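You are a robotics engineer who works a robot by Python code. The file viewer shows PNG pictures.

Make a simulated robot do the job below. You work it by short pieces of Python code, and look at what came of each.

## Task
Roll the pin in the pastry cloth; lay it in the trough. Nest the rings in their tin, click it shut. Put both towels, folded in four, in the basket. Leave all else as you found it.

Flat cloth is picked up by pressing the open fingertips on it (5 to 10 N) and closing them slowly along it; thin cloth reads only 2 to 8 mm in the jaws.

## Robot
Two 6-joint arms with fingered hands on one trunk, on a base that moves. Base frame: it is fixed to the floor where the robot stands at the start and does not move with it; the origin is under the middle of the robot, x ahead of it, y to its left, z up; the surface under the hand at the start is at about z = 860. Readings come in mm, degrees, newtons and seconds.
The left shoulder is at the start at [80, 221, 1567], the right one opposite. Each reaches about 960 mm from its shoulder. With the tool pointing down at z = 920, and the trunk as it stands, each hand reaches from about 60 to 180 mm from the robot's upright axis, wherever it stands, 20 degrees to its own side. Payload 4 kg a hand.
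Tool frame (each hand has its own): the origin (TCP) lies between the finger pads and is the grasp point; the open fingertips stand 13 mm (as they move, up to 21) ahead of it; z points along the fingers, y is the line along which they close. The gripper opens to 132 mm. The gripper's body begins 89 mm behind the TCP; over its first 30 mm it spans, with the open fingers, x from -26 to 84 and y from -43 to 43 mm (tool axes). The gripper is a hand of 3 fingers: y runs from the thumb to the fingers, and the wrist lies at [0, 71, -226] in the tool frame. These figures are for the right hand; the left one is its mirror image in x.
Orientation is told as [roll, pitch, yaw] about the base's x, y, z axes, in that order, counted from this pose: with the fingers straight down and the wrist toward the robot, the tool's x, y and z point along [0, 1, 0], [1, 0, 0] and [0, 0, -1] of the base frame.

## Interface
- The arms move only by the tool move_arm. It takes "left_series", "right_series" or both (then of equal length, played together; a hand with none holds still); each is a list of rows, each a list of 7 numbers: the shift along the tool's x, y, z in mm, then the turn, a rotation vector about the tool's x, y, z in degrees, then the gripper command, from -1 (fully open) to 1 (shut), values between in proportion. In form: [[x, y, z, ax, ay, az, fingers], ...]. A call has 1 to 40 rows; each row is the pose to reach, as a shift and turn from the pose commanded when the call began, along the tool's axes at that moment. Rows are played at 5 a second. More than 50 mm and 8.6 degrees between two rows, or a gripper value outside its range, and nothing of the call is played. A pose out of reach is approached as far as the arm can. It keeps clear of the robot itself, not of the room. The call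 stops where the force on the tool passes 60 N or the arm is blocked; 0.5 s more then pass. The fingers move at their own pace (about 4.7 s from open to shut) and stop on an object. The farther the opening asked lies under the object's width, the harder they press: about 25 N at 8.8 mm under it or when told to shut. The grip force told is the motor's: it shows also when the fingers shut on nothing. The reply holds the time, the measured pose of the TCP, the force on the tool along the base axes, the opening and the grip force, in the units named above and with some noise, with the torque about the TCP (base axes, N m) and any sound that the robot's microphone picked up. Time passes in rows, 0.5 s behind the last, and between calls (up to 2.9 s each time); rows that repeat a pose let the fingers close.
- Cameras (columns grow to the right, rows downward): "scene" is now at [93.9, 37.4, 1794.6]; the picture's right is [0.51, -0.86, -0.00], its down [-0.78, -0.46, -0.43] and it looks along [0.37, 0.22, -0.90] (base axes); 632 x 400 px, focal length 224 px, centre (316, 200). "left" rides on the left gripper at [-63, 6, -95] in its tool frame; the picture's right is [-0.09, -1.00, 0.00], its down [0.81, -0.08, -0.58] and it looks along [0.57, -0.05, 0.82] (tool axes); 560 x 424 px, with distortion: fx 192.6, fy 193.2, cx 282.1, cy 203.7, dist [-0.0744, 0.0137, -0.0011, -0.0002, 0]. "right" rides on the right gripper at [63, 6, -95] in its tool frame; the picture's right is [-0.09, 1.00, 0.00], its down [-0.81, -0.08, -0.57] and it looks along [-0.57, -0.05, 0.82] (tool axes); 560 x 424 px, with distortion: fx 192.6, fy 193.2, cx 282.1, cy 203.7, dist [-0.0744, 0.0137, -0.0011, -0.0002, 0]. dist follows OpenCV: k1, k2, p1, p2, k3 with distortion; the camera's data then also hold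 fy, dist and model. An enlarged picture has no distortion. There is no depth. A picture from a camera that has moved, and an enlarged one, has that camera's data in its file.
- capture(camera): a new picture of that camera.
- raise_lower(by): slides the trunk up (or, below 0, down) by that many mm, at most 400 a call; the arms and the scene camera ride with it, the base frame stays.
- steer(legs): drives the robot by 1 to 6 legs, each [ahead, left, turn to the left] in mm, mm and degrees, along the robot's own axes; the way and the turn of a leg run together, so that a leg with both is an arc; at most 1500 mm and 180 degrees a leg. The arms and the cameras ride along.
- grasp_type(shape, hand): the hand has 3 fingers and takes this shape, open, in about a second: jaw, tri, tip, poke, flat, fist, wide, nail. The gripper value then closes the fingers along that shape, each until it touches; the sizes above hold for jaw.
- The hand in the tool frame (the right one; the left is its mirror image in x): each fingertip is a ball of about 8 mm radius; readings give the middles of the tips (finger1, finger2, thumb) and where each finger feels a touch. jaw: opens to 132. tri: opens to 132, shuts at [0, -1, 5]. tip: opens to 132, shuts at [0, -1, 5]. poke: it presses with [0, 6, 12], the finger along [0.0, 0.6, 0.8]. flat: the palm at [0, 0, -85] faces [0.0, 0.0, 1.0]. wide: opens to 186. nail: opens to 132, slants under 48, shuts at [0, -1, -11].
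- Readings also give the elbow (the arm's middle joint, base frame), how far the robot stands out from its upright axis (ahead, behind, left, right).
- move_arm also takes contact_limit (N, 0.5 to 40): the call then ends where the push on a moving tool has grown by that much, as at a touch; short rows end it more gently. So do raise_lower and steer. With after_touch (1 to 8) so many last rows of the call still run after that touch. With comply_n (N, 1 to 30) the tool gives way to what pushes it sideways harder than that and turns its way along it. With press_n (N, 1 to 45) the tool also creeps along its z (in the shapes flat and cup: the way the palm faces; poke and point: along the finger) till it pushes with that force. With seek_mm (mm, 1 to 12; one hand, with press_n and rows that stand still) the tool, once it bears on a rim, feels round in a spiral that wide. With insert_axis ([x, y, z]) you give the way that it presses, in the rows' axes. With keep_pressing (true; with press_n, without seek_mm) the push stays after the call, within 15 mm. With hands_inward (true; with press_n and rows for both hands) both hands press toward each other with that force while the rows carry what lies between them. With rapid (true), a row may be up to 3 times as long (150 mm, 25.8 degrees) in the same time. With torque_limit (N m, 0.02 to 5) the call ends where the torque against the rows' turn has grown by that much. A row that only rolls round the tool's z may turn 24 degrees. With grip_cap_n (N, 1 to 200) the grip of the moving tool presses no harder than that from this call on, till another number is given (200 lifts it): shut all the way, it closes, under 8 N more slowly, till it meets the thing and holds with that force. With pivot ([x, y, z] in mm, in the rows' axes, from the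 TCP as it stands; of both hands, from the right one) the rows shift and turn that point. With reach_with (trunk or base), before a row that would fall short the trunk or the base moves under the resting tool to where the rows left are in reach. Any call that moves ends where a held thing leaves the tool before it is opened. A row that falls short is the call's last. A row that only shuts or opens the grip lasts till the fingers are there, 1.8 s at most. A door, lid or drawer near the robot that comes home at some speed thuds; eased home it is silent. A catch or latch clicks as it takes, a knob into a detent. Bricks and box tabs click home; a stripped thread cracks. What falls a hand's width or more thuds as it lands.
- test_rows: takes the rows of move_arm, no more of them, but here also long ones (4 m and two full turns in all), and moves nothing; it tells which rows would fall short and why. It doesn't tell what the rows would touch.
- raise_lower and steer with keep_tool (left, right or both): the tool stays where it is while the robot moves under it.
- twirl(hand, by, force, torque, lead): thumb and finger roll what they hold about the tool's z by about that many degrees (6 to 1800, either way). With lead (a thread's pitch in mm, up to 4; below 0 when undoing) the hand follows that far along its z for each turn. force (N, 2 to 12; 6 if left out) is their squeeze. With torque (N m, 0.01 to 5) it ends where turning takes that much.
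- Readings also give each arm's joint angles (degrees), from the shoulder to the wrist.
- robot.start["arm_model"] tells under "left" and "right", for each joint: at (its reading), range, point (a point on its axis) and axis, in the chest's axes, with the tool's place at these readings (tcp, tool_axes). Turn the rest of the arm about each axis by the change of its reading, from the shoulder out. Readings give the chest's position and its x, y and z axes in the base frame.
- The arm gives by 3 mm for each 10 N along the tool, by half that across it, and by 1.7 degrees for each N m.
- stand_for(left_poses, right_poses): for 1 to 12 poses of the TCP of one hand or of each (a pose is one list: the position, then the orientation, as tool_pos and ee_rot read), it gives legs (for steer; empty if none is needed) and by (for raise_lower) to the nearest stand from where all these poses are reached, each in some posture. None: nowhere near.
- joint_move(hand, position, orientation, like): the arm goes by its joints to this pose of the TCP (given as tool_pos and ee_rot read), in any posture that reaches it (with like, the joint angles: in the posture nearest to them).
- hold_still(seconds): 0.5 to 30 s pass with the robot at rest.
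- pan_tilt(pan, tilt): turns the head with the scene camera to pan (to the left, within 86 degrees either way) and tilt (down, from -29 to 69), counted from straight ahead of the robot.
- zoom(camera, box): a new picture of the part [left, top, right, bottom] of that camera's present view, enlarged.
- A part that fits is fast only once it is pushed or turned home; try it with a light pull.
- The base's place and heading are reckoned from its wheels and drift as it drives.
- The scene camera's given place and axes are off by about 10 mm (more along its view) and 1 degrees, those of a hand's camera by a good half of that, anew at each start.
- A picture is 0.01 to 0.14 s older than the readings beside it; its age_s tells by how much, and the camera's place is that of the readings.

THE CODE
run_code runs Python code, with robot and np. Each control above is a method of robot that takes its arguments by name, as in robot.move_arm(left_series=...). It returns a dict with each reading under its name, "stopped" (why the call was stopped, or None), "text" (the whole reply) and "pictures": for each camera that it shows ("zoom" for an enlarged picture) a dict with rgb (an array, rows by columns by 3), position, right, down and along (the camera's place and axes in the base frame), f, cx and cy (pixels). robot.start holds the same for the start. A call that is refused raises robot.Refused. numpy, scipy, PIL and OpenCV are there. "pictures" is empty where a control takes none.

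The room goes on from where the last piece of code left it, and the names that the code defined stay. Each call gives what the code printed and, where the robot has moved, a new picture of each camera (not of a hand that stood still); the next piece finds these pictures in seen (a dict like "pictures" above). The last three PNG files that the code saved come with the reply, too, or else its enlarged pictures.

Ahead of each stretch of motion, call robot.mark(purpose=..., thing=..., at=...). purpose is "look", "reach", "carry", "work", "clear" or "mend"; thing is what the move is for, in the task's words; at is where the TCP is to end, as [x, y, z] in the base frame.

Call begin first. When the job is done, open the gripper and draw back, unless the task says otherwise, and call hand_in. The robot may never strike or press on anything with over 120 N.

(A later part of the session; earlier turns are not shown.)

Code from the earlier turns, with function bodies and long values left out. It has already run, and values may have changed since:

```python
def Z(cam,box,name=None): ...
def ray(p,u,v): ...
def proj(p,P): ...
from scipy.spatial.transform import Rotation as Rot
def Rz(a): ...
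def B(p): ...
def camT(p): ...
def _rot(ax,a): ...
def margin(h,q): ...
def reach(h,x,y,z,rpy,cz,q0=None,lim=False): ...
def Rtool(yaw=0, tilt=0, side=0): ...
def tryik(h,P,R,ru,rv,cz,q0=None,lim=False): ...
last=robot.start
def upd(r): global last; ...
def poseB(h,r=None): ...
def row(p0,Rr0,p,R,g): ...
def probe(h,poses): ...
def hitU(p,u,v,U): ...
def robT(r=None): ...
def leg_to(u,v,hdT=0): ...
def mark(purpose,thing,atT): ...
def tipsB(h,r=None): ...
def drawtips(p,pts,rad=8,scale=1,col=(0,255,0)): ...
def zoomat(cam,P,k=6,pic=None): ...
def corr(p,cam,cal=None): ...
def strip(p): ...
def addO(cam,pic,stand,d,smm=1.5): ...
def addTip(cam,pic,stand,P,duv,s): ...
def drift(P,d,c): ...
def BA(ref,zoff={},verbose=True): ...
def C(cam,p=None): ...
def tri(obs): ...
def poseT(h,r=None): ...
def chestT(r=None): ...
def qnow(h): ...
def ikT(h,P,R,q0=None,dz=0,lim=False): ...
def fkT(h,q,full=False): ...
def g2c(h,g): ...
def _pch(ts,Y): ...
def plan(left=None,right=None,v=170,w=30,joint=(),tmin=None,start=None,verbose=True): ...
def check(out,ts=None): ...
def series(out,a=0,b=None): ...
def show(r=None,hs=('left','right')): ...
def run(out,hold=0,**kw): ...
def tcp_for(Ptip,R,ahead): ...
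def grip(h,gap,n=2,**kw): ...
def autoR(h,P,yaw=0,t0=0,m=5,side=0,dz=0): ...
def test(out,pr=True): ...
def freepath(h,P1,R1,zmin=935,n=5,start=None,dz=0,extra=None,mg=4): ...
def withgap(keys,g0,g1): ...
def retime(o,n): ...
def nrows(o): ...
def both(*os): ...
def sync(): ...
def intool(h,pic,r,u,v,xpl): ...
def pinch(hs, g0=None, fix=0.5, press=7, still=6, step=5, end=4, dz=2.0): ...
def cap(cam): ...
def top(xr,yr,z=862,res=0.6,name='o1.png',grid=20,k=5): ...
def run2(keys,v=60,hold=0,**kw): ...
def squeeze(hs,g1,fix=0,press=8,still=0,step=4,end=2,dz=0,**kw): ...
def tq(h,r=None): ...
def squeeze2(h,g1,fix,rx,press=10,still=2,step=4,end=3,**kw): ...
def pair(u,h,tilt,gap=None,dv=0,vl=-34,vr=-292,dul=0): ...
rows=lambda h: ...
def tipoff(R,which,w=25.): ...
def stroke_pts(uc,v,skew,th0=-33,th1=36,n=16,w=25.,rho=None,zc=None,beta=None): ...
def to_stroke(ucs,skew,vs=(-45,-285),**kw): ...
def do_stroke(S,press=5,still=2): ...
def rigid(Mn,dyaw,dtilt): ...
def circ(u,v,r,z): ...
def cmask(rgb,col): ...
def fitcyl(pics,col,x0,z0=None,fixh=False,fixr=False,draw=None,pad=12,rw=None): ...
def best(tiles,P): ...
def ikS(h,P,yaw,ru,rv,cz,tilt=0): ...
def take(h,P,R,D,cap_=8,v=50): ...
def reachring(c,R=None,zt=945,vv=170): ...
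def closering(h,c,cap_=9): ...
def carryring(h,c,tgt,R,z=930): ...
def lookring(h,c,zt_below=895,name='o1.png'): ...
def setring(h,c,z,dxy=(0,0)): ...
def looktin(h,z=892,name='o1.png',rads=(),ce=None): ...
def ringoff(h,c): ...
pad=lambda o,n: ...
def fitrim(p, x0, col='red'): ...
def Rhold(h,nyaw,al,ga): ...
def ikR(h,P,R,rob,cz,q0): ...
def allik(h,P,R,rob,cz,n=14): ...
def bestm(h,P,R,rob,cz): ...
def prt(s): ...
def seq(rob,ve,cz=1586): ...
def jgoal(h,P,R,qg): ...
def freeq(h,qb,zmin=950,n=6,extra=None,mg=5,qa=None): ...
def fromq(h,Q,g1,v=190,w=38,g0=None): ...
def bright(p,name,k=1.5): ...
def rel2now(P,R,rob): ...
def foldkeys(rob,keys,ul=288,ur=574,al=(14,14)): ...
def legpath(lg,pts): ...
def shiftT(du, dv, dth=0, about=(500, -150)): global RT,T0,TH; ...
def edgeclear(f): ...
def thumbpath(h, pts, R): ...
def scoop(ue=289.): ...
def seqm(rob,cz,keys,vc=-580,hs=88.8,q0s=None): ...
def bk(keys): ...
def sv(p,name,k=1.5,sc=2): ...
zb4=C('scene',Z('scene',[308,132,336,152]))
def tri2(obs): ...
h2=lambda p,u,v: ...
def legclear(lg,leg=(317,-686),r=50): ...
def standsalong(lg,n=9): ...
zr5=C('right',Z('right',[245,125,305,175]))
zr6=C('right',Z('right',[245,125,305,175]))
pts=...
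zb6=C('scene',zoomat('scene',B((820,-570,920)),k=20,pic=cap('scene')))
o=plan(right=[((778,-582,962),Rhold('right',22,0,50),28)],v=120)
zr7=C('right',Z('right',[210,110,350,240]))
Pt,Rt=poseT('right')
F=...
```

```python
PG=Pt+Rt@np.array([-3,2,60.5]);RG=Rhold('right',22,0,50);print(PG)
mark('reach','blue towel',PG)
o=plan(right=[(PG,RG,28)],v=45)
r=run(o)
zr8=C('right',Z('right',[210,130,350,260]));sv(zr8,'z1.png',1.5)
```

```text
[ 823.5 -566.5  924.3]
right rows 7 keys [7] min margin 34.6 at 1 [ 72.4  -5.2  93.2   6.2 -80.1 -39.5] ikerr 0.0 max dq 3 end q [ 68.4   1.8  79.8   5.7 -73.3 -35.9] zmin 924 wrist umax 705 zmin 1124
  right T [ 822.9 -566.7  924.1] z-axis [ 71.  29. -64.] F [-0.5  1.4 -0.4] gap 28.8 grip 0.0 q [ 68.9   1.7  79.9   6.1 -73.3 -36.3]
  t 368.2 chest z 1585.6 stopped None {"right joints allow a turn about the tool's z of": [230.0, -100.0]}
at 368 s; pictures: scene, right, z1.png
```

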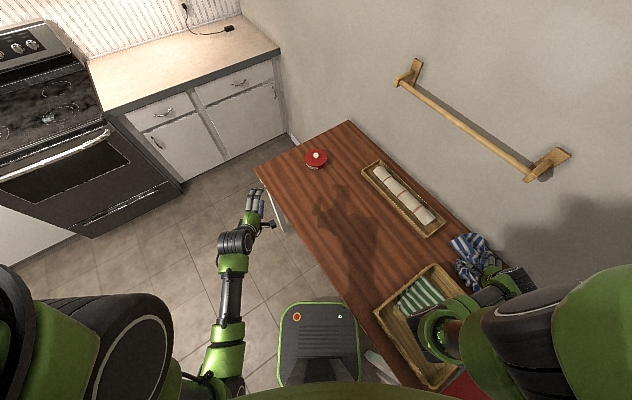

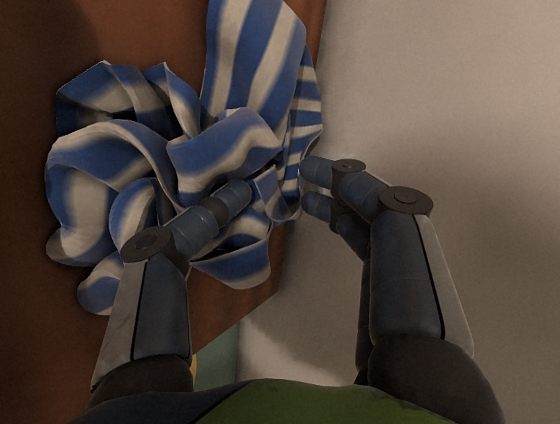

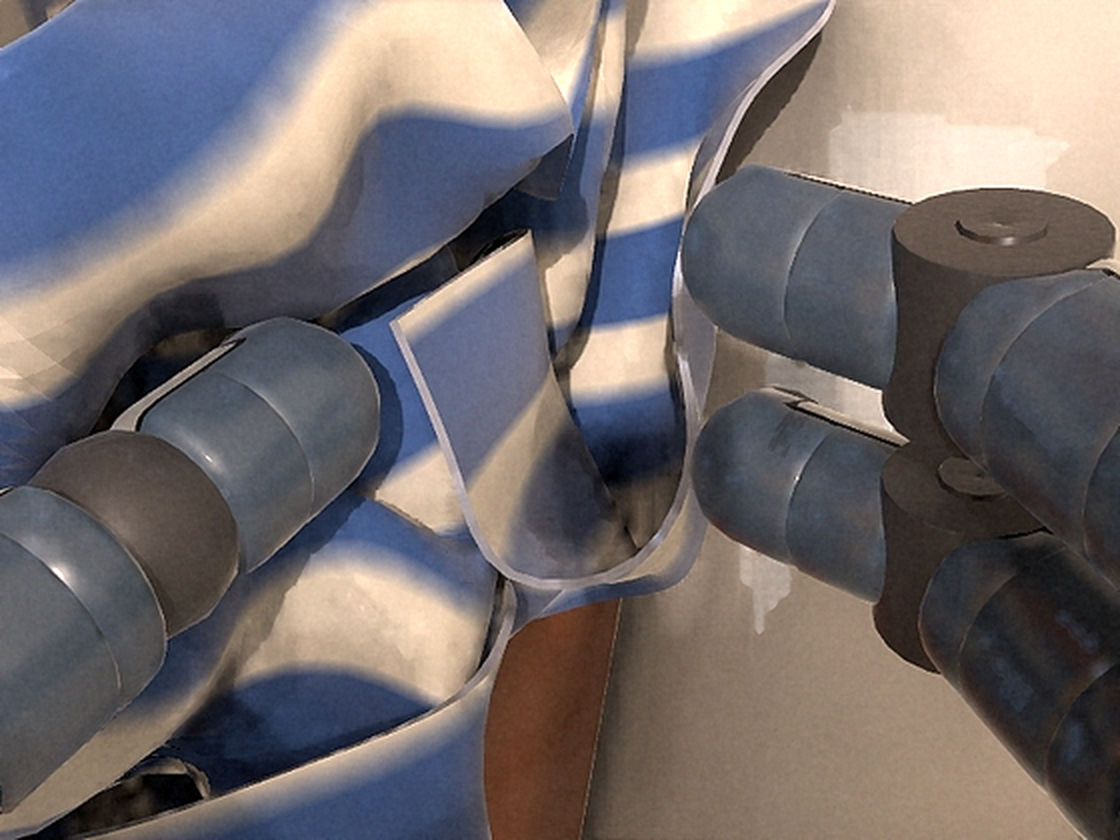

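```python
Pt,Rt=poseT('right')
for k,X in(('C',(806.3,-566.5,922.3)),('C2',(837.5,-555.7,917.6)),('loopR',(822.3,-586.1,929.9)),('loopT',(841.5,-576,923.9))):
    print(k,(proj(zr8,B(X))[0]*2).round(),(Rt.T@(np.array(X)-Pt)).round())
print([(proj(zr8,t)[0]*2).round() for t in tipsB('right')])
zb7=C('scene',zoomat('scene',B((820,-570,920)),k=20,pic=cap('scene')));sv(zb7,'z2.png',1.5)
```

```text
C [388. 427.] [  6. -11. -11.]
C2 [589. 280.] [ 5.  6. 18.]
loopR [542. 623.] [-18.  -1. -10.]
loopT [626. 476.] [-16.   9.  11.]
[array([763., 249.]), array([772., 466.]), array([285., 410.])]
at 368 s; pictures: z2.png
```

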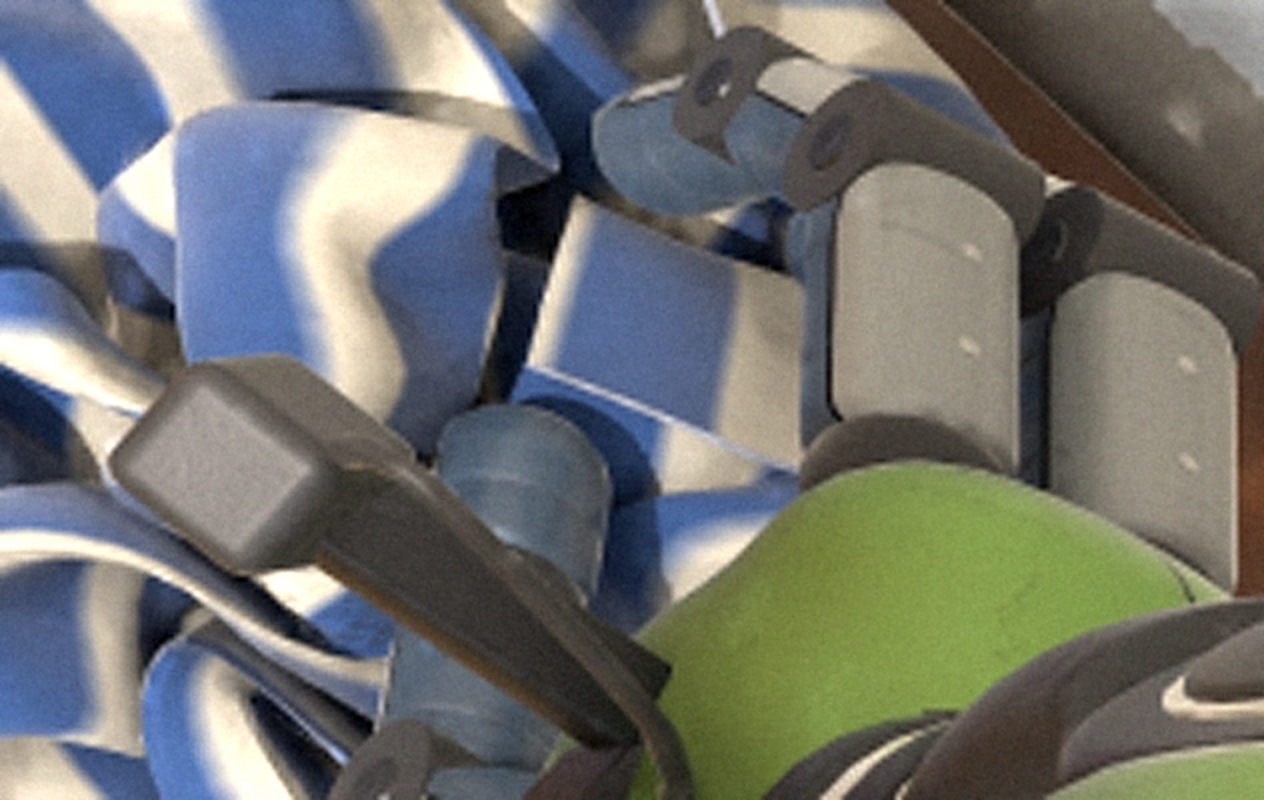

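```python
for k,a,b in(('C',(527,367),(395,322)),('C2',(578,197),(528,232)),('stripe/hem',(720,445),(455,490)),('stripe/far',(738,258),(553,372))):
    X,e=tri2([h2(zb7,*a),h2(zr8,*b)]);print(k,X,'tool',(Rt.T@(X-Pt)).round(),e)
print([(proj(zb7,t)[0]*2).round() for t in tipsB('right')])
```

```text
C [ 825.  -563.4  902.7] tool [  2. -14.  16.] [[-0.6, -1.0], [-0.5, 1.2]]
C2 [ 855.3 -555.4  893.8] tool [-2. -1. 46.] [[-0.4, -0.3], [0.0, 0.5]]
stripe/hem [ 834.3 -582.6  905.8] tool [-19. -11.  15.] [[-0.1, -0.4], [-0.3, 0.3]]
stripe/far [ 865.  -573.1  894. ] tool [-22.   1.  47.] [[3.1, 4.7], [1.6, -4.3]]
[array([657., 144.]), array([863., 250.]), array([511., 479.])]
at 368 s; pictures: none, as the robot has not moved
```

```python
P1=Pt+Rt@np.array([-3,-2,15]);P2=Pt+Rt@np.array([-5,3,32]);print(P1,P2)
mark('reach','blue towel',P2)
o=plan(right=[(P1,RG,28),(P2,RG,26)],v=35)
r=run(o)
zr9=C('right',Z('right',[210,130,350,260]));sv(zr9,'z1.png',1.6)
zb8=C('scene',zoomat('scene',B((840,-570,905)),k=20,pic=cap('scene')));sv(zb8,'z2.png',1.5)
```

```text
[ 833.5 -565.7  912.9] [ 849.3 -561.5  905.8]
right rows 6 keys [3, 6] min margin 38.7 at 1 [ 68.3   2.   79.1   5.8 -72.8 -35.7] ikerr 0.0 max dq 2 end q [ 66.9   6.6  70.8   5.7 -69.  -34.8] zmin 906 wrist umax 731 zmin 1105
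  right T [ 849.1 -561.   905.9] z-axis [ 71.  29. -64.] F [-0.9  1.9  0.7] gap 26.2 grip 0.0 q [ 67.3   6.6  70.7   5.9 -69.1 -35. ]
  t 370.2 chest z 1585.6 stopped None {"right joints allow a turn about the tool's z of": [220.0, -100.0]}
at 370 s; pictures: scene, right, z1.png, z2.png
```

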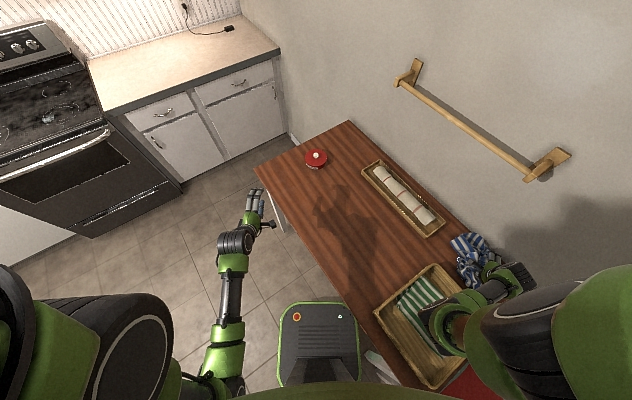

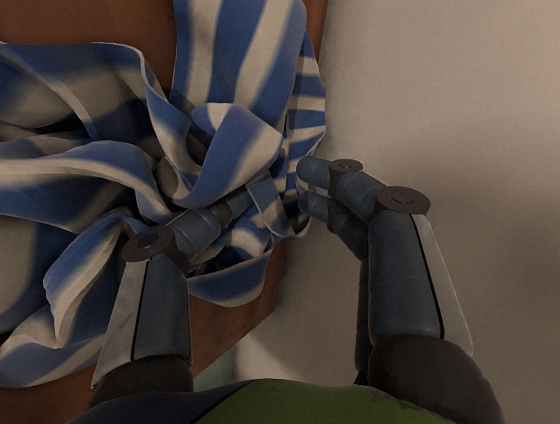

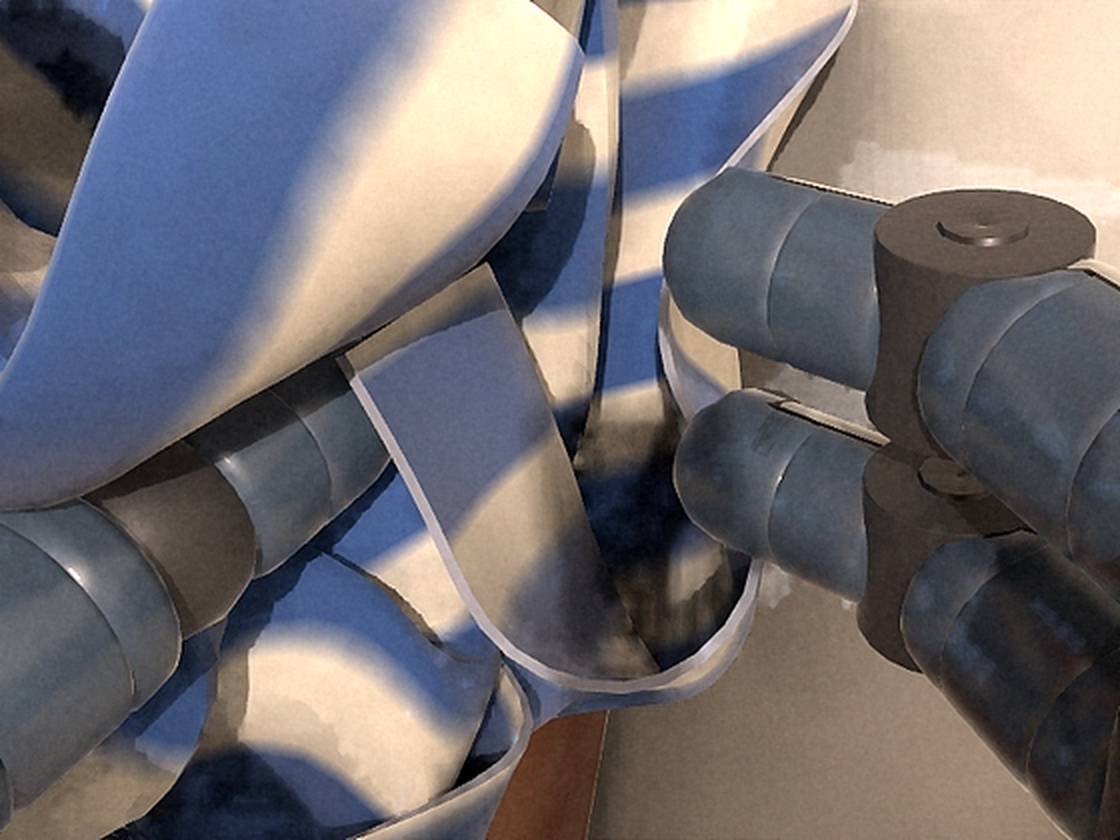

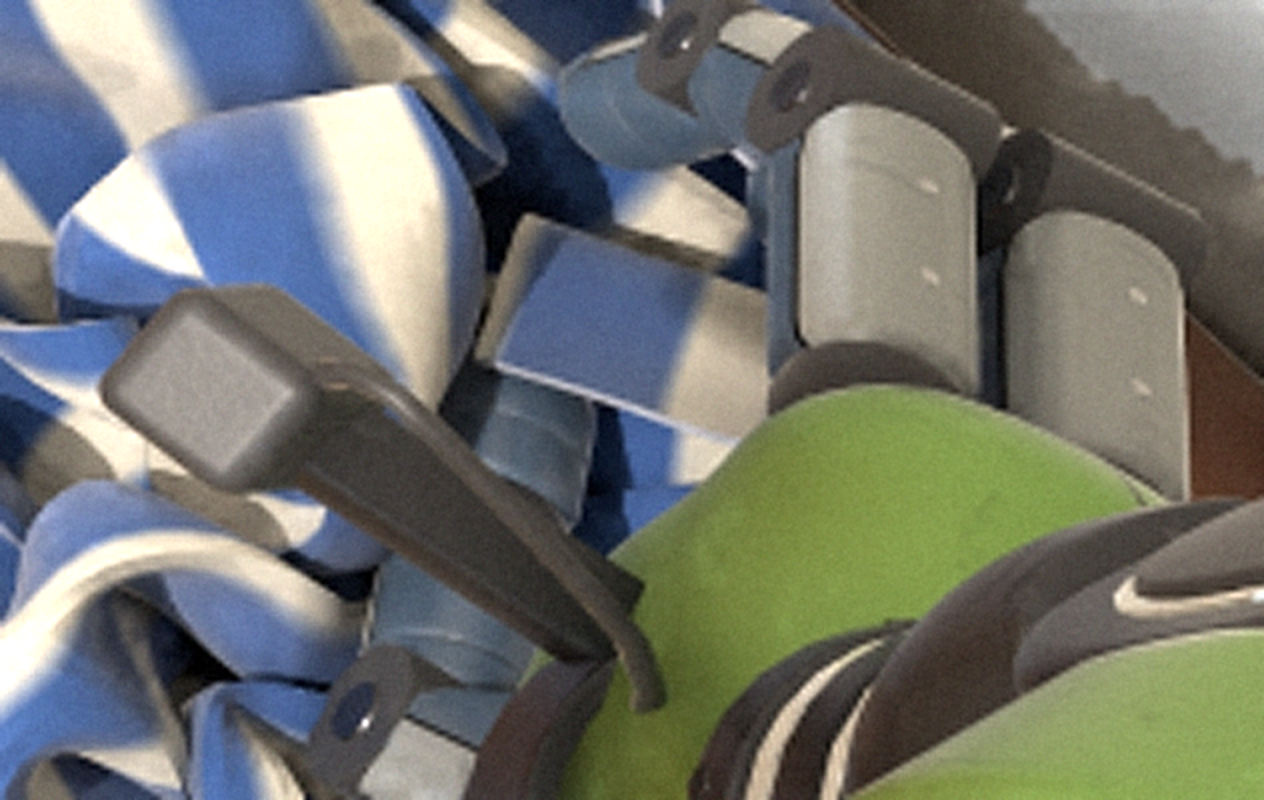

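```python
Pt,Rt=poseT('right')
for k,a,b in(('C',(478,357),(338,362)),('C2',(527,215),(486,263)),('stripe/hem',(667,418),(447,535)),('stripe/far',(705,272),(555,428))):
    X,e=tri2([h2(zb8,*a),h2(zr9,*b)]);print(k,X,'tool',(Rt.T@(X-Pt)).round(),e)
print(last['right_fingertips'])
```

```text
C [ 837.9 -558.5  891.8] tool [  6. -17.   2.] [[0.1, 1.7], [1.7, -1.6]]
C2 [ 865.  -551.6  884. ] tool [ 3. -5. 28.] [[-0.3, -0.3], [-0.1, 0.4]]
stripe/hem [ 844.7 -574.4  901.5] tool [-11.  -9.  -4.] [[0.1, -1.3], [-1.3, 1.1]]
stripe/far [ 869.7 -567.9  894. ] tool [-14.   2.  20.] [[1.1, 2.7], [1.5, -2.6]]
[[13.0, 21.0, 4.7], [-11.8, 20.7, 4.9], [0.0, -22.9, 4.2]]
at 370 s; pictures: none, as the robot has not moved
```

```python
P1=Pt+Rt@np.array([-4,0,6]);P2=Pt+Rt@np.array([-6,0,11.5])
mark('reach','blue towel',P2)
o=plan(right=[(P1,RG,19),(P2,RG,12),(P2,RG,0)],v=25)
r=run(o,hold=3)
zr10=C('right',Z('right',[210,130,350,260]));sv(zr10,'z1.png',1.6)
zb9=C('scene',zoomat('scene',B((850,-570,900)),k=20,pic=cap('scene')));sv(zb9,'z2.png',1.5)
```

```text
right rows 7 keys [2, 4, 7] min margin 40.0 at 2 [ 67.    7.8  68.5   5.7 -68.  -34.9] ikerr 0.0 max dq 1 end q [ 66.9   8.9  66.6   5.7 -67.1 -35. ] zmin 898 wrist umax 741 zmin 1098
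  right T [ 859.7 -563.5  898.1] z-axis [ 71.  29. -64.] F [-1.3  1.6 -0.4] gap 4.8 grip 25.7 q [ 67.5   9.1  66.3   6.1 -67.3 -35.9]
  t 372.8 chest z 1585.6 stopped None {'left_mean force': [-3.63, -0.87, 1.79], 'right_mean force': [-1.55, 1.01, -0.12], "right joints allow a turn about the tool's z of": [220.0, -90.0]}
at 375 s; pictures: scene, right, z1.png, z2.png
```

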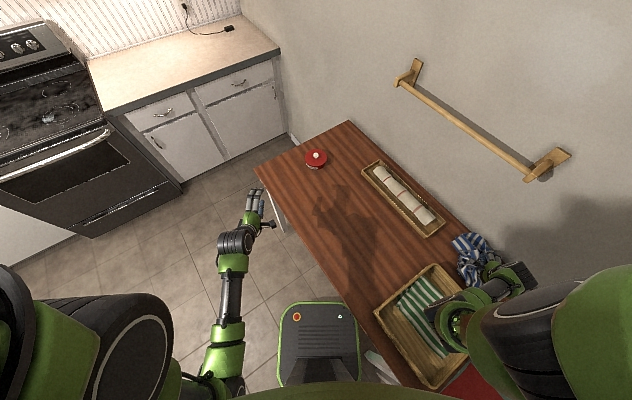

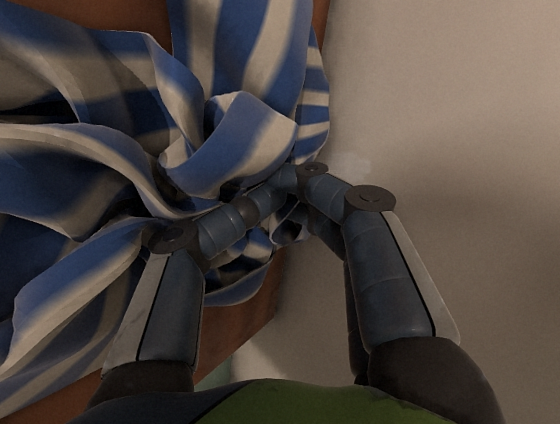

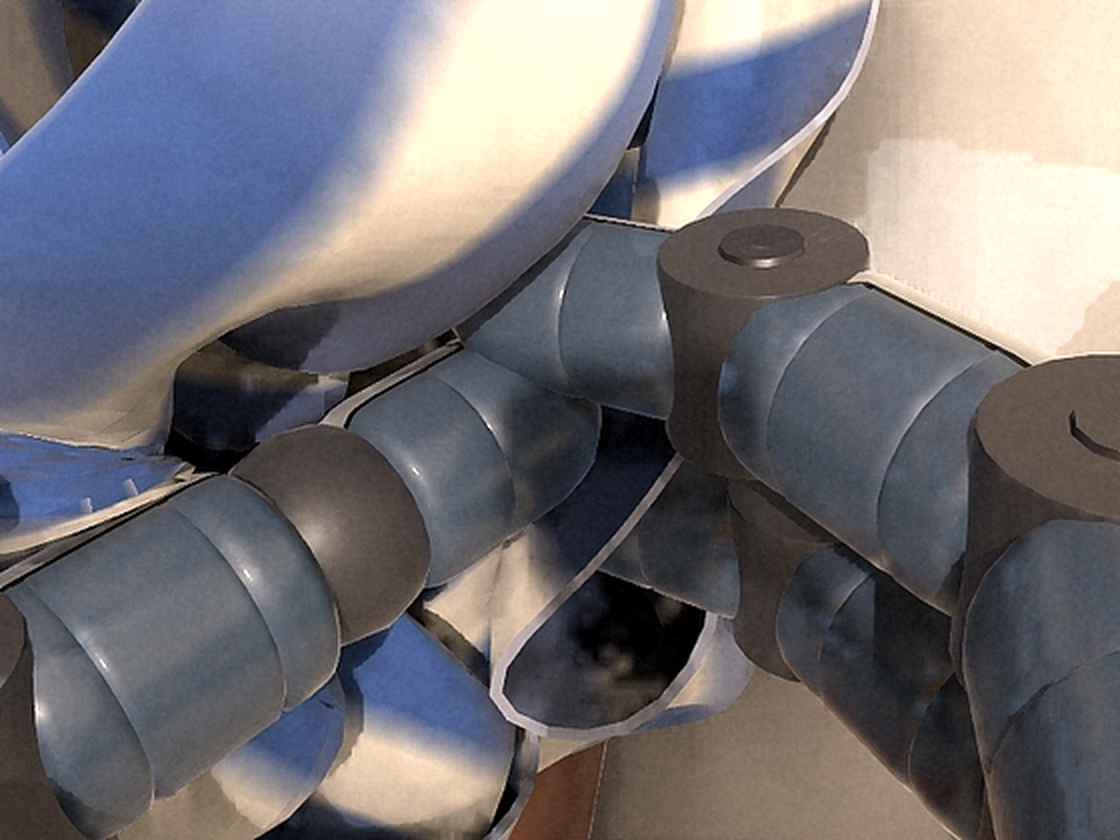

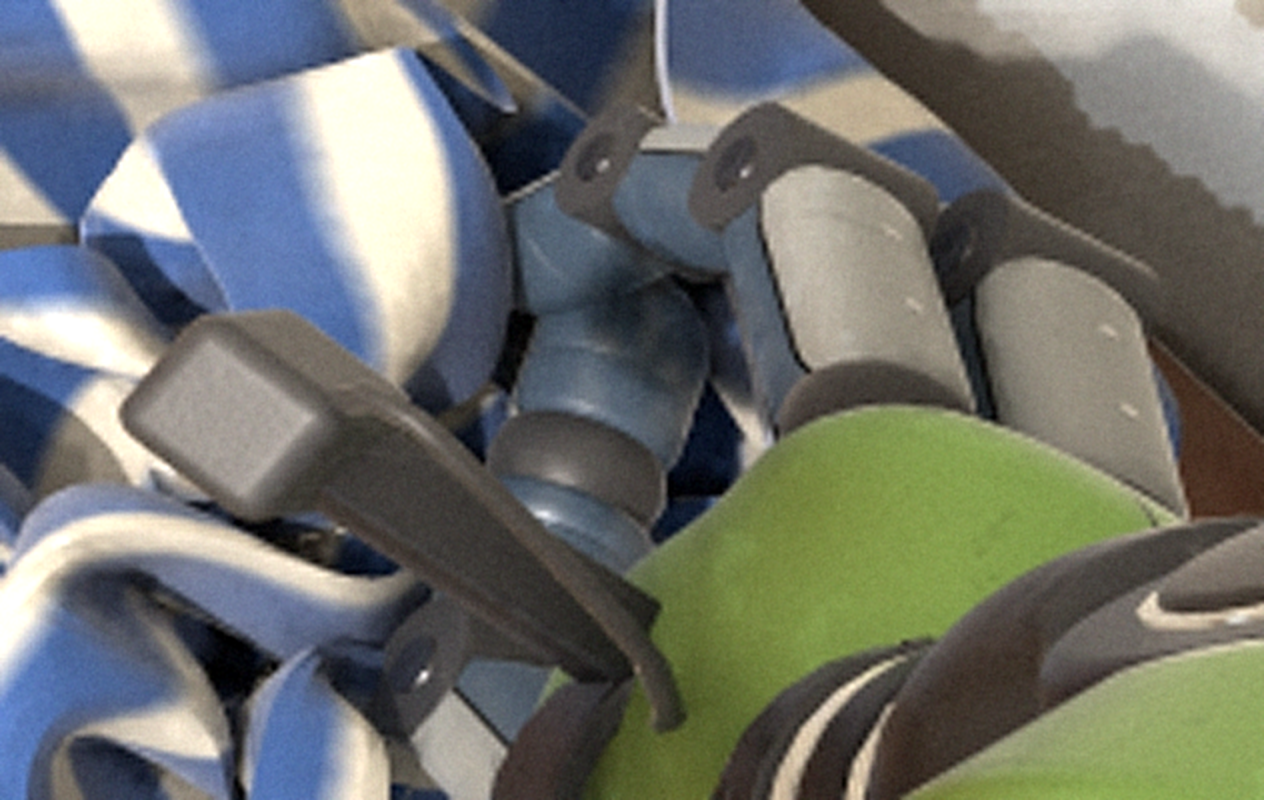

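```python
def Rroll(R,a): return R@Rz(a)
S=tuple(robT());print(S)
def chain(h,keys,q=None,cz=1585.6,S=None,n=6,pr=True):
    from scipy.spatial.transform import Slerp
    S=tuple(robT()) if S is None else S
    q=qnow(h) if q is None else q
    c,A=chestT();P0,R0_=poseT(h)
    out=[]
    for i,(P,R) in enumerate(keys):
        P=np.array(P,float);sl=Slerp([0,1],Rot.from_matrix([R0_,R]));m=99;em=0
        for s in np.linspace(0,1,n+1)[1:]:
            q,e=ikR(h,P0+(P-P0)*s,sl(s).as_matrix(),S,cz,q);m=min(m,margin(h,q));em=max(em,e)
        if pr:print(P,'err',round(em),'m',round(m),q.round())
        P0,R0_=P,R;out.append(q)
    return out
RR=lambda ny,ga,ro,al=0: Rroll(Rhold('right',ny,al,ga),ro)
ks=[((835,-568,985),RR(22,55,0)),((800,-560,1150),RR(30,70,30)),((770,-520,1330),RR(50,88,80)),((730,-420,1470),RR(72,98,130)),((620,-200,1480),RR(85,100,175)),((569,-95,1440),RR(90,100,180,14)),
    ((569,-95,1335),RR(90,105,180,14)),((569,-68,1250),RR(90,95,180,14)),((569,40,1160),RR(90,82,180,14)),((569,158,1062),RR(90,64,180,14))]
Q=chain('right',ks)
for cz in(1585,1496):
    for P,ga in[((569,158,1062),64),((575,95,1025),52),((580,10,935),36),((582,-48,880),25),((582,-98,950),25)]:
        q,e=ikR('right',P,RR(90,ga,180,14),S,cz,Q[-1]);print(cz,P,round(e),round(margin('right',q)),q.round())
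```

```text
(np.float64(104.09737008497254), np.float64(-472.4316771647466), np.float64(55.650000000000006))
[ 835. -568.  985.] err 0 m 37 [ 70.  -0.  90.   9. -78. -37.]
[ 800. -560. 1150.] err 0 m 12 [  82.   -3.  112.   39. -103.  -27.]
[ 770. -520. 1330.] err 0 m -7 [  86.    7.  112.   98. -121.   23.]
[ 730. -420. 1470.] err 0 m -4 [ 72.   9. 117. 134. -94.  75.]
[ 620. -200. 1480.] err 0 m 16 [ 32.  -6. 131. 129. -50.  91.]
[ 569.  -95. 1440.] err 0 m 18 [ 17.   2. 115. 133. -56.  89.]
[ 569.  -95. 1335.] err 0 m 19 [ 16.  -1.  97. 145. -73.  70.]
[ 569.  -68. 1250.] err 0 m 20 [ 15.   1.  87. 138. -74.  68.]
[ 569.   40. 1160.] err 0 m 27 [  6.  13.  64. 133. -67.  60.]
[ 569.  158. 1062.] err 25 m 9 [ -2.  43.  11. 134. -65.  43.]
1585 (569, 158, 1062) 25 9 [ -2.  43.  11. 134. -65.  43.]
1585 (575, 95, 1025) 0 -19 [  1.  54. -17. 128. -67.  37.]
1585 (580, 10, 935) 0 -21 [  6.  51. -19. 118. -59.  41.]
1585 (582, -48, 880) 0 -19 [  9.  48. -17. 108. -52.  46.]
1585 (582, -98, 950) 0 -51 [ 13.  64. -49. 113. -59.  30.]
1496 (569, 158, 1062) 0 -30 [ -2.  67. -28. 137. -75.  33.]
1496 (575, 95, 1025) 0 -45 [  1.  72. -43. 131. -72.  31.]
1496 (580, 10, 935) 0 -48 [  6.  69. -46. 122. -63.  32.]
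1496 (582, -48, 880) 0 -47 [  8.  66. -45. 115. -55.  35.]
1496 (582, -98, 950) 0 -69 [ 13.  79. -67. 115. -60.  26.]
at 375 s; pictures: none, as the robot has not moved
```

```python
for ro in(90,110):
  print('roll',ro)
  ks=[((835,-568,985),RR(22,57,0)),((800,-560,1150),RR(26,80,10)),((790,-500,1330),RR(38,100,30)),((745,-370,1460),RR(55,110,60)),((620,-160,1470),RR(70,108,85)),((569,-95,1440),RR(80,105,ro,0)),
    ((569,-95,1335),RR(80,100,ro,10)),((569,-68,1250),RR(80,95,ro,10)),((569,40,1160),RR(80,82,ro,10)),((569,158,1062),RR(80,64,ro,10))]
  Q=chain('right',ks)
  q=Q[-2]
  for P,ga in[((569,158,1062),64),((575,95,1025),52),((580,10,935),40),((582,-48,880),30),((582,-98,950),30)]:
        q,e=ikR('right',P,RR(80,ga,ro,10),S,1496,Q[-2]);print(P,round(e),round(margin('right',q)),q.round())
```

```text
roll 90
[ 835. -568.  985.] err 0 m 37 [ 70.  -1.  90.  10. -76. -38.]
[ 800. -560. 1150.] err 0 m 26 [ 81. -10. 115.  35. -83. -43.]
[ 790. -500. 1330.] err 0 m 17 [ 81.  -4. 125.  66. -98. -27.]
[ 745. -370. 1460.] err 0 m 13 [ 65.   3. 129.  94. -98.   7.]
[ 620. -160. 1470.] err 0 m 13 [ 28.  -1. 132.  94. -78.  25.]
[ 569.  -95. 1440.] err 0 m 16 [ 17.   0. 126.  95. -78.  25.]
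[ 569.  -95. 1335.] err 0 m 22 [ 21.   0. 110.  98. -93.  14.]
[ 569.  -68. 1250.] err 0 m 22 [ 18.   1.  99.  93. -92.   6.]
[ 569.   40. 1160.] err 0 m 25 [  7.  13.  76.  85. -82.   7.]
[ 569.  158. 1062.] err 0 m 17 [ -2.  44.  19.  81. -70.  -3.]
(569, 158, 1062) 0 39 [ -2.  33.  56.  73. -76.  23.]
(575, 95, 1025) 0 31 [  1.  27.  65.  66. -84.  36.]
(580, 10, 935) 0 26 [  6.  22.  64.  60. -89.  37.]
(582, -48, 880) 0 22 [  9.  20.  60.  55. -93.  39.]
(582, -98, 950) 0 10 [  13.   12.   83.   56. -105.   49.]
roll 110
[ 835. -568.  985.] err 0 m 37 [ 70.  -1.  90.  10. -76. -38.]
[ 800. -560. 1150.] err 0 m 26 [ 81. -10. 115.  35. -83. -43.]
[ 790. -500. 1330.] err 0 m 17 [ 81.  -4. 125.  66. -98. -27.]
[ 745. -370. 1460.] err 0 m 13 [ 65.   3. 129.  94. -98.   7.]
[ 620. -160. 1470.] err 0 m 13 [ 28.  -1. 132.  94. -78.  25.]
[ 569.  -95. 1440.] err 0 m 16 [ 16.  -1. 123. 107. -71.  33.]
[ 569.  -95. 1335.] err 0 m 26 [ 20.  -0. 107. 110. -89.  25.]
[ 569.  -68. 1250.] err 0 m 26 [ 17.   1.  95. 106. -89.  17.]
[ 569.   40. 1160.] err 0 m 28 [  7.  13.  73.  98. -79.  16.]
[ 569.  158. 1062.] err 3 m 12 [ -2.  44.  14.  96. -70.   3.]
(569, 158, 1062) 0 46 [ -2.  31.  55.  86. -69.  32.]
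(575, 95, 1025) 0 40 [  2.  24.  66.  76. -75.  48.]
(580, 10, 935) 0 34 [  7.  19.  65.  70. -81.  51.]
(582, -48, 880) 0 31 [ 10.  17.  63.  64. -84.  53.]
(582, -98, 950) 0 20 [ 14.   9.  85.  63. -95.  65.]
at 375 s; pictures: none, as the robot has not moved
```

```python
mark('carry','blue towel',(800,-560,1150))
o=plan(right=[((845,-568,940),RR(22,53,0),None),((828,-568,1020),RR(23,62,0),None),((805,-562,1150),RR(26,80,10),None)],v=[60,110,150])
if test(o): r=run(o)
zr10=C('right',Z('right',[190,110,370,270]));sv(zr10,'z1.png',1.6)
```

```text
right rows 13 keys [4, 8, 13] min margin 26.4 at 13 [ 80.6  -9.2 113.7  34.9 -83.  -43.2] ikerr 0.0 max dq 5 end q [ 80.6  -9.2 113.7  34.9 -83.  -43.2] zmin 898 wrist umax 742 zmin 1097
  right T [ 804.  -561.4 1150. ] z-axis [ 89.  43. -17.] F [-0.5  1.6 -1.1] gap 3.8 grip 25.0 q [ 81.2  -9.2 113.7  35.1 -83.1 -43.5]
  t 378.8 chest z 1585.5 stopped None {"right joints allow a turn about the tool's z of": [240.0, -100.0]}
at 380 s; pictures: scene, right, z1.png
```

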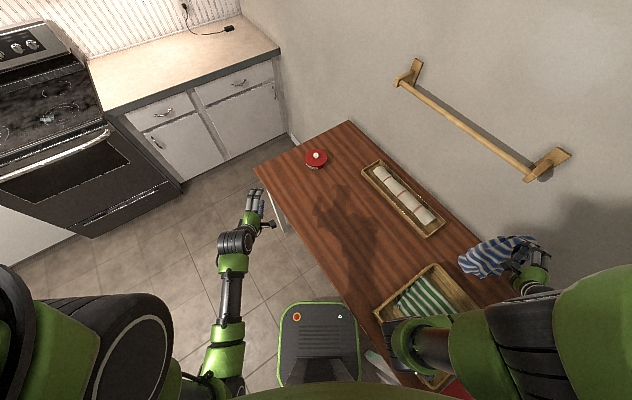

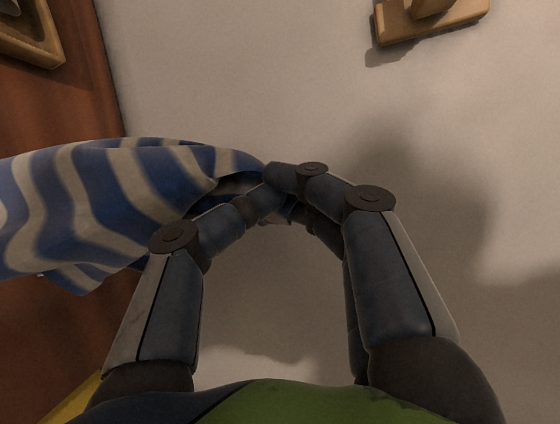

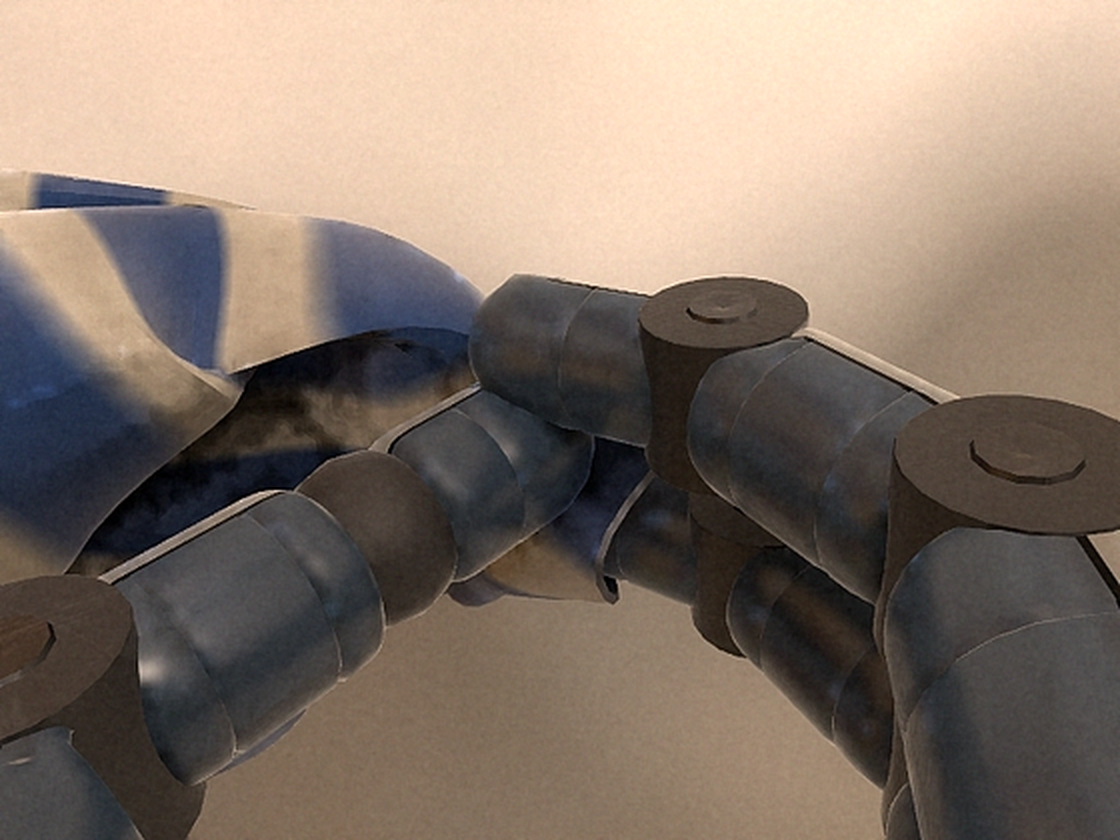

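```python
mark('carry','blue towel',(490,-50,1460))
o=plan(right=[((785,-540,1330),RR(38,99,30),None),((735,-455,1480),RR(52,110,55),None),((620,-240,1490),RR(68,108,80),None),((490,-50,1460),RR(78,104,95),None)],v=[170,160,170,150],w=30)
if test(o): r=run(o,hold=4)
zs=C('scene',Z('scene',[280,130,440,280]));sv(zs,'z1.png',1.3)
```

```text
right rows 28 keys [6, 12, 20, 28] min margin 5.1 at 9 [  85.6    5.6  127.2   86.3 -109.9   -6.2] ikerr 0.0 max dq 8 end q [  1.2  -1.9 131.7  84.6 -61.9  32.7] zmin 1150 wrist umax 642 zmin 1258
  right T [ 489.3  -50.7 1460.9] z-axis [20. 95. 24.] F [-1.  -2.1  1.7] gap 3.8 grip 25.4 q [  1.9  -2.6 132.6  85.4 -62.5  32.6]
  t 388.0 chest z 1585.6 stopped None {'left_mean force': [-3.56, -0.89, 1.75], 'right_mean force': [-0.17, -2.1, 1.71], "right joints allow a turn about the tool's z of": [80.0, -250.0]}
at 389 s; pictures: scene, right, z1.png
```

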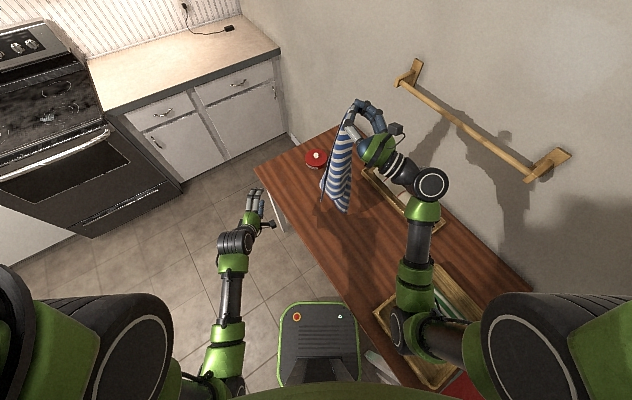

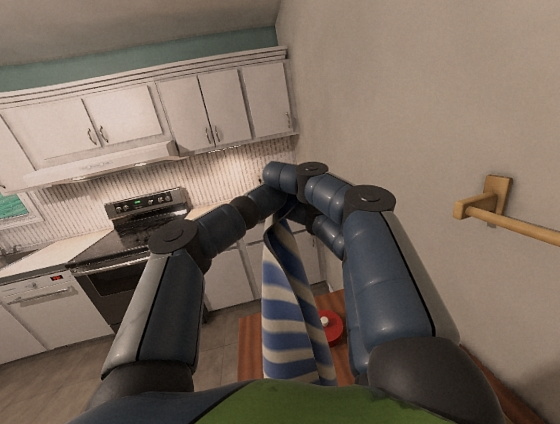

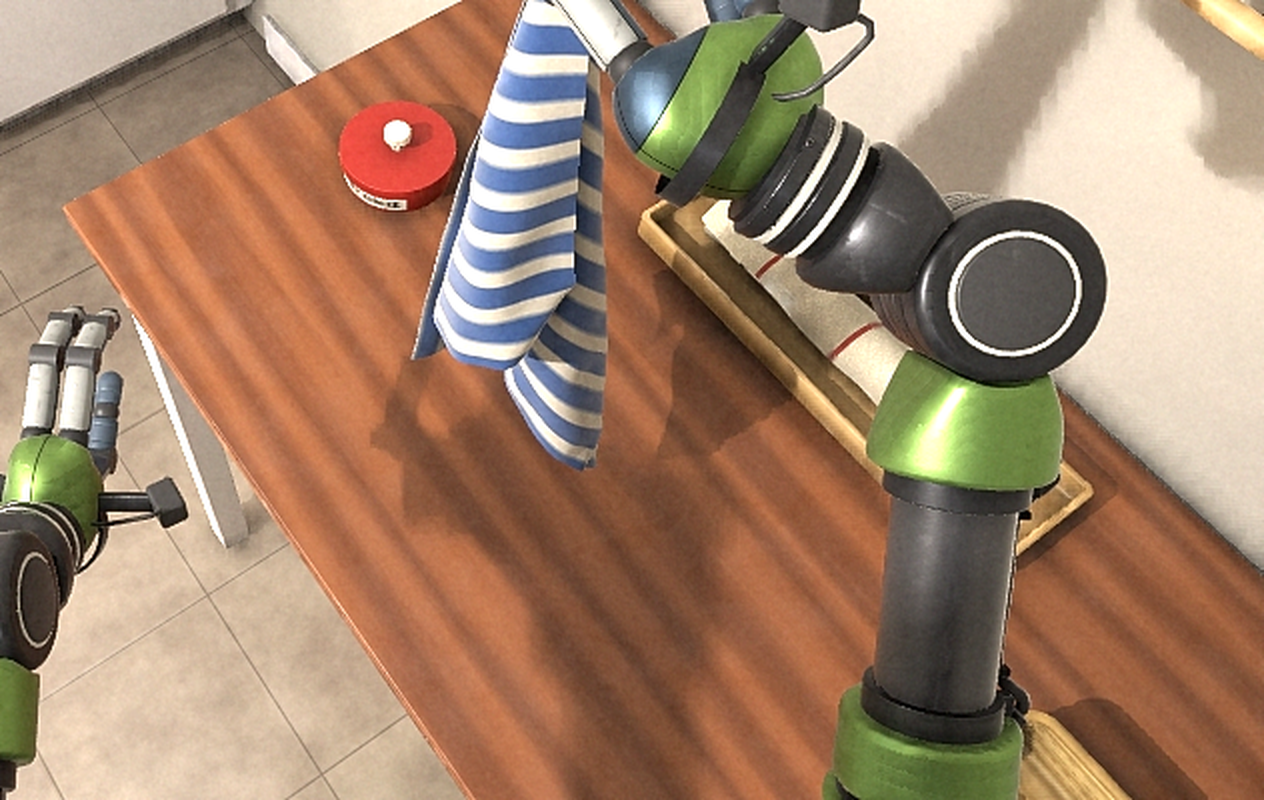

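```python
Pt,Rt=poseT('right')
def onray(p,u,v,P,L):
    o,d=ray(camT(p),u,v);b=d@(o-P);c=(o-P)@(o-P)-L*L;D=b*b-c
    return [(o+d*(-b+s*np.sqrt(max(D,0)))).round() for s in(-1,1)]
for L in(305,315,325):print('A',L,onray(zs,575/2,287/2,Pt,L))
for L in(435,450):print('B',onray(zs,413/2,358/2,Pt,L))
for L in(530,550):print('D',onray(zs,595/2,465/2,Pt,L))
zs2=C('scene',Z('scene',[315,150,375,215]));sv(zs2,'z1.png',1.3)
zs3=C('scene',Z('scene',[325,90,395,150]));sv(zs3,'z2.png',1.3)
zr10=C('right',Z('right',[210,150,370,390]));sv(zr10,'z3.png',1.6)
```

```text
A 305 [array([ 291., -259., 1562.]), array([ 497.,  -79., 1157.])]
A 315 [array([ 286., -263., 1573.]), array([ 502.,  -75., 1147.])]
A 325 [array([ 281., -268., 1583.]), array([ 507.,  -70., 1137.])]
B [array([ 208., -305., 1674.]), array([ 418.,   -6., 1034.])]
B [array([ 203., -312., 1689.]), array([ 423.,    1., 1019.])]
D [array([ 182., -358., 1765.]), array([ 515., -126.,  937.])]
D [array([ 174., -364., 1785.]), array([ 523., -120.,  916.])]
at 394 s; pictures: z1.png, z2.png, z3.png
```

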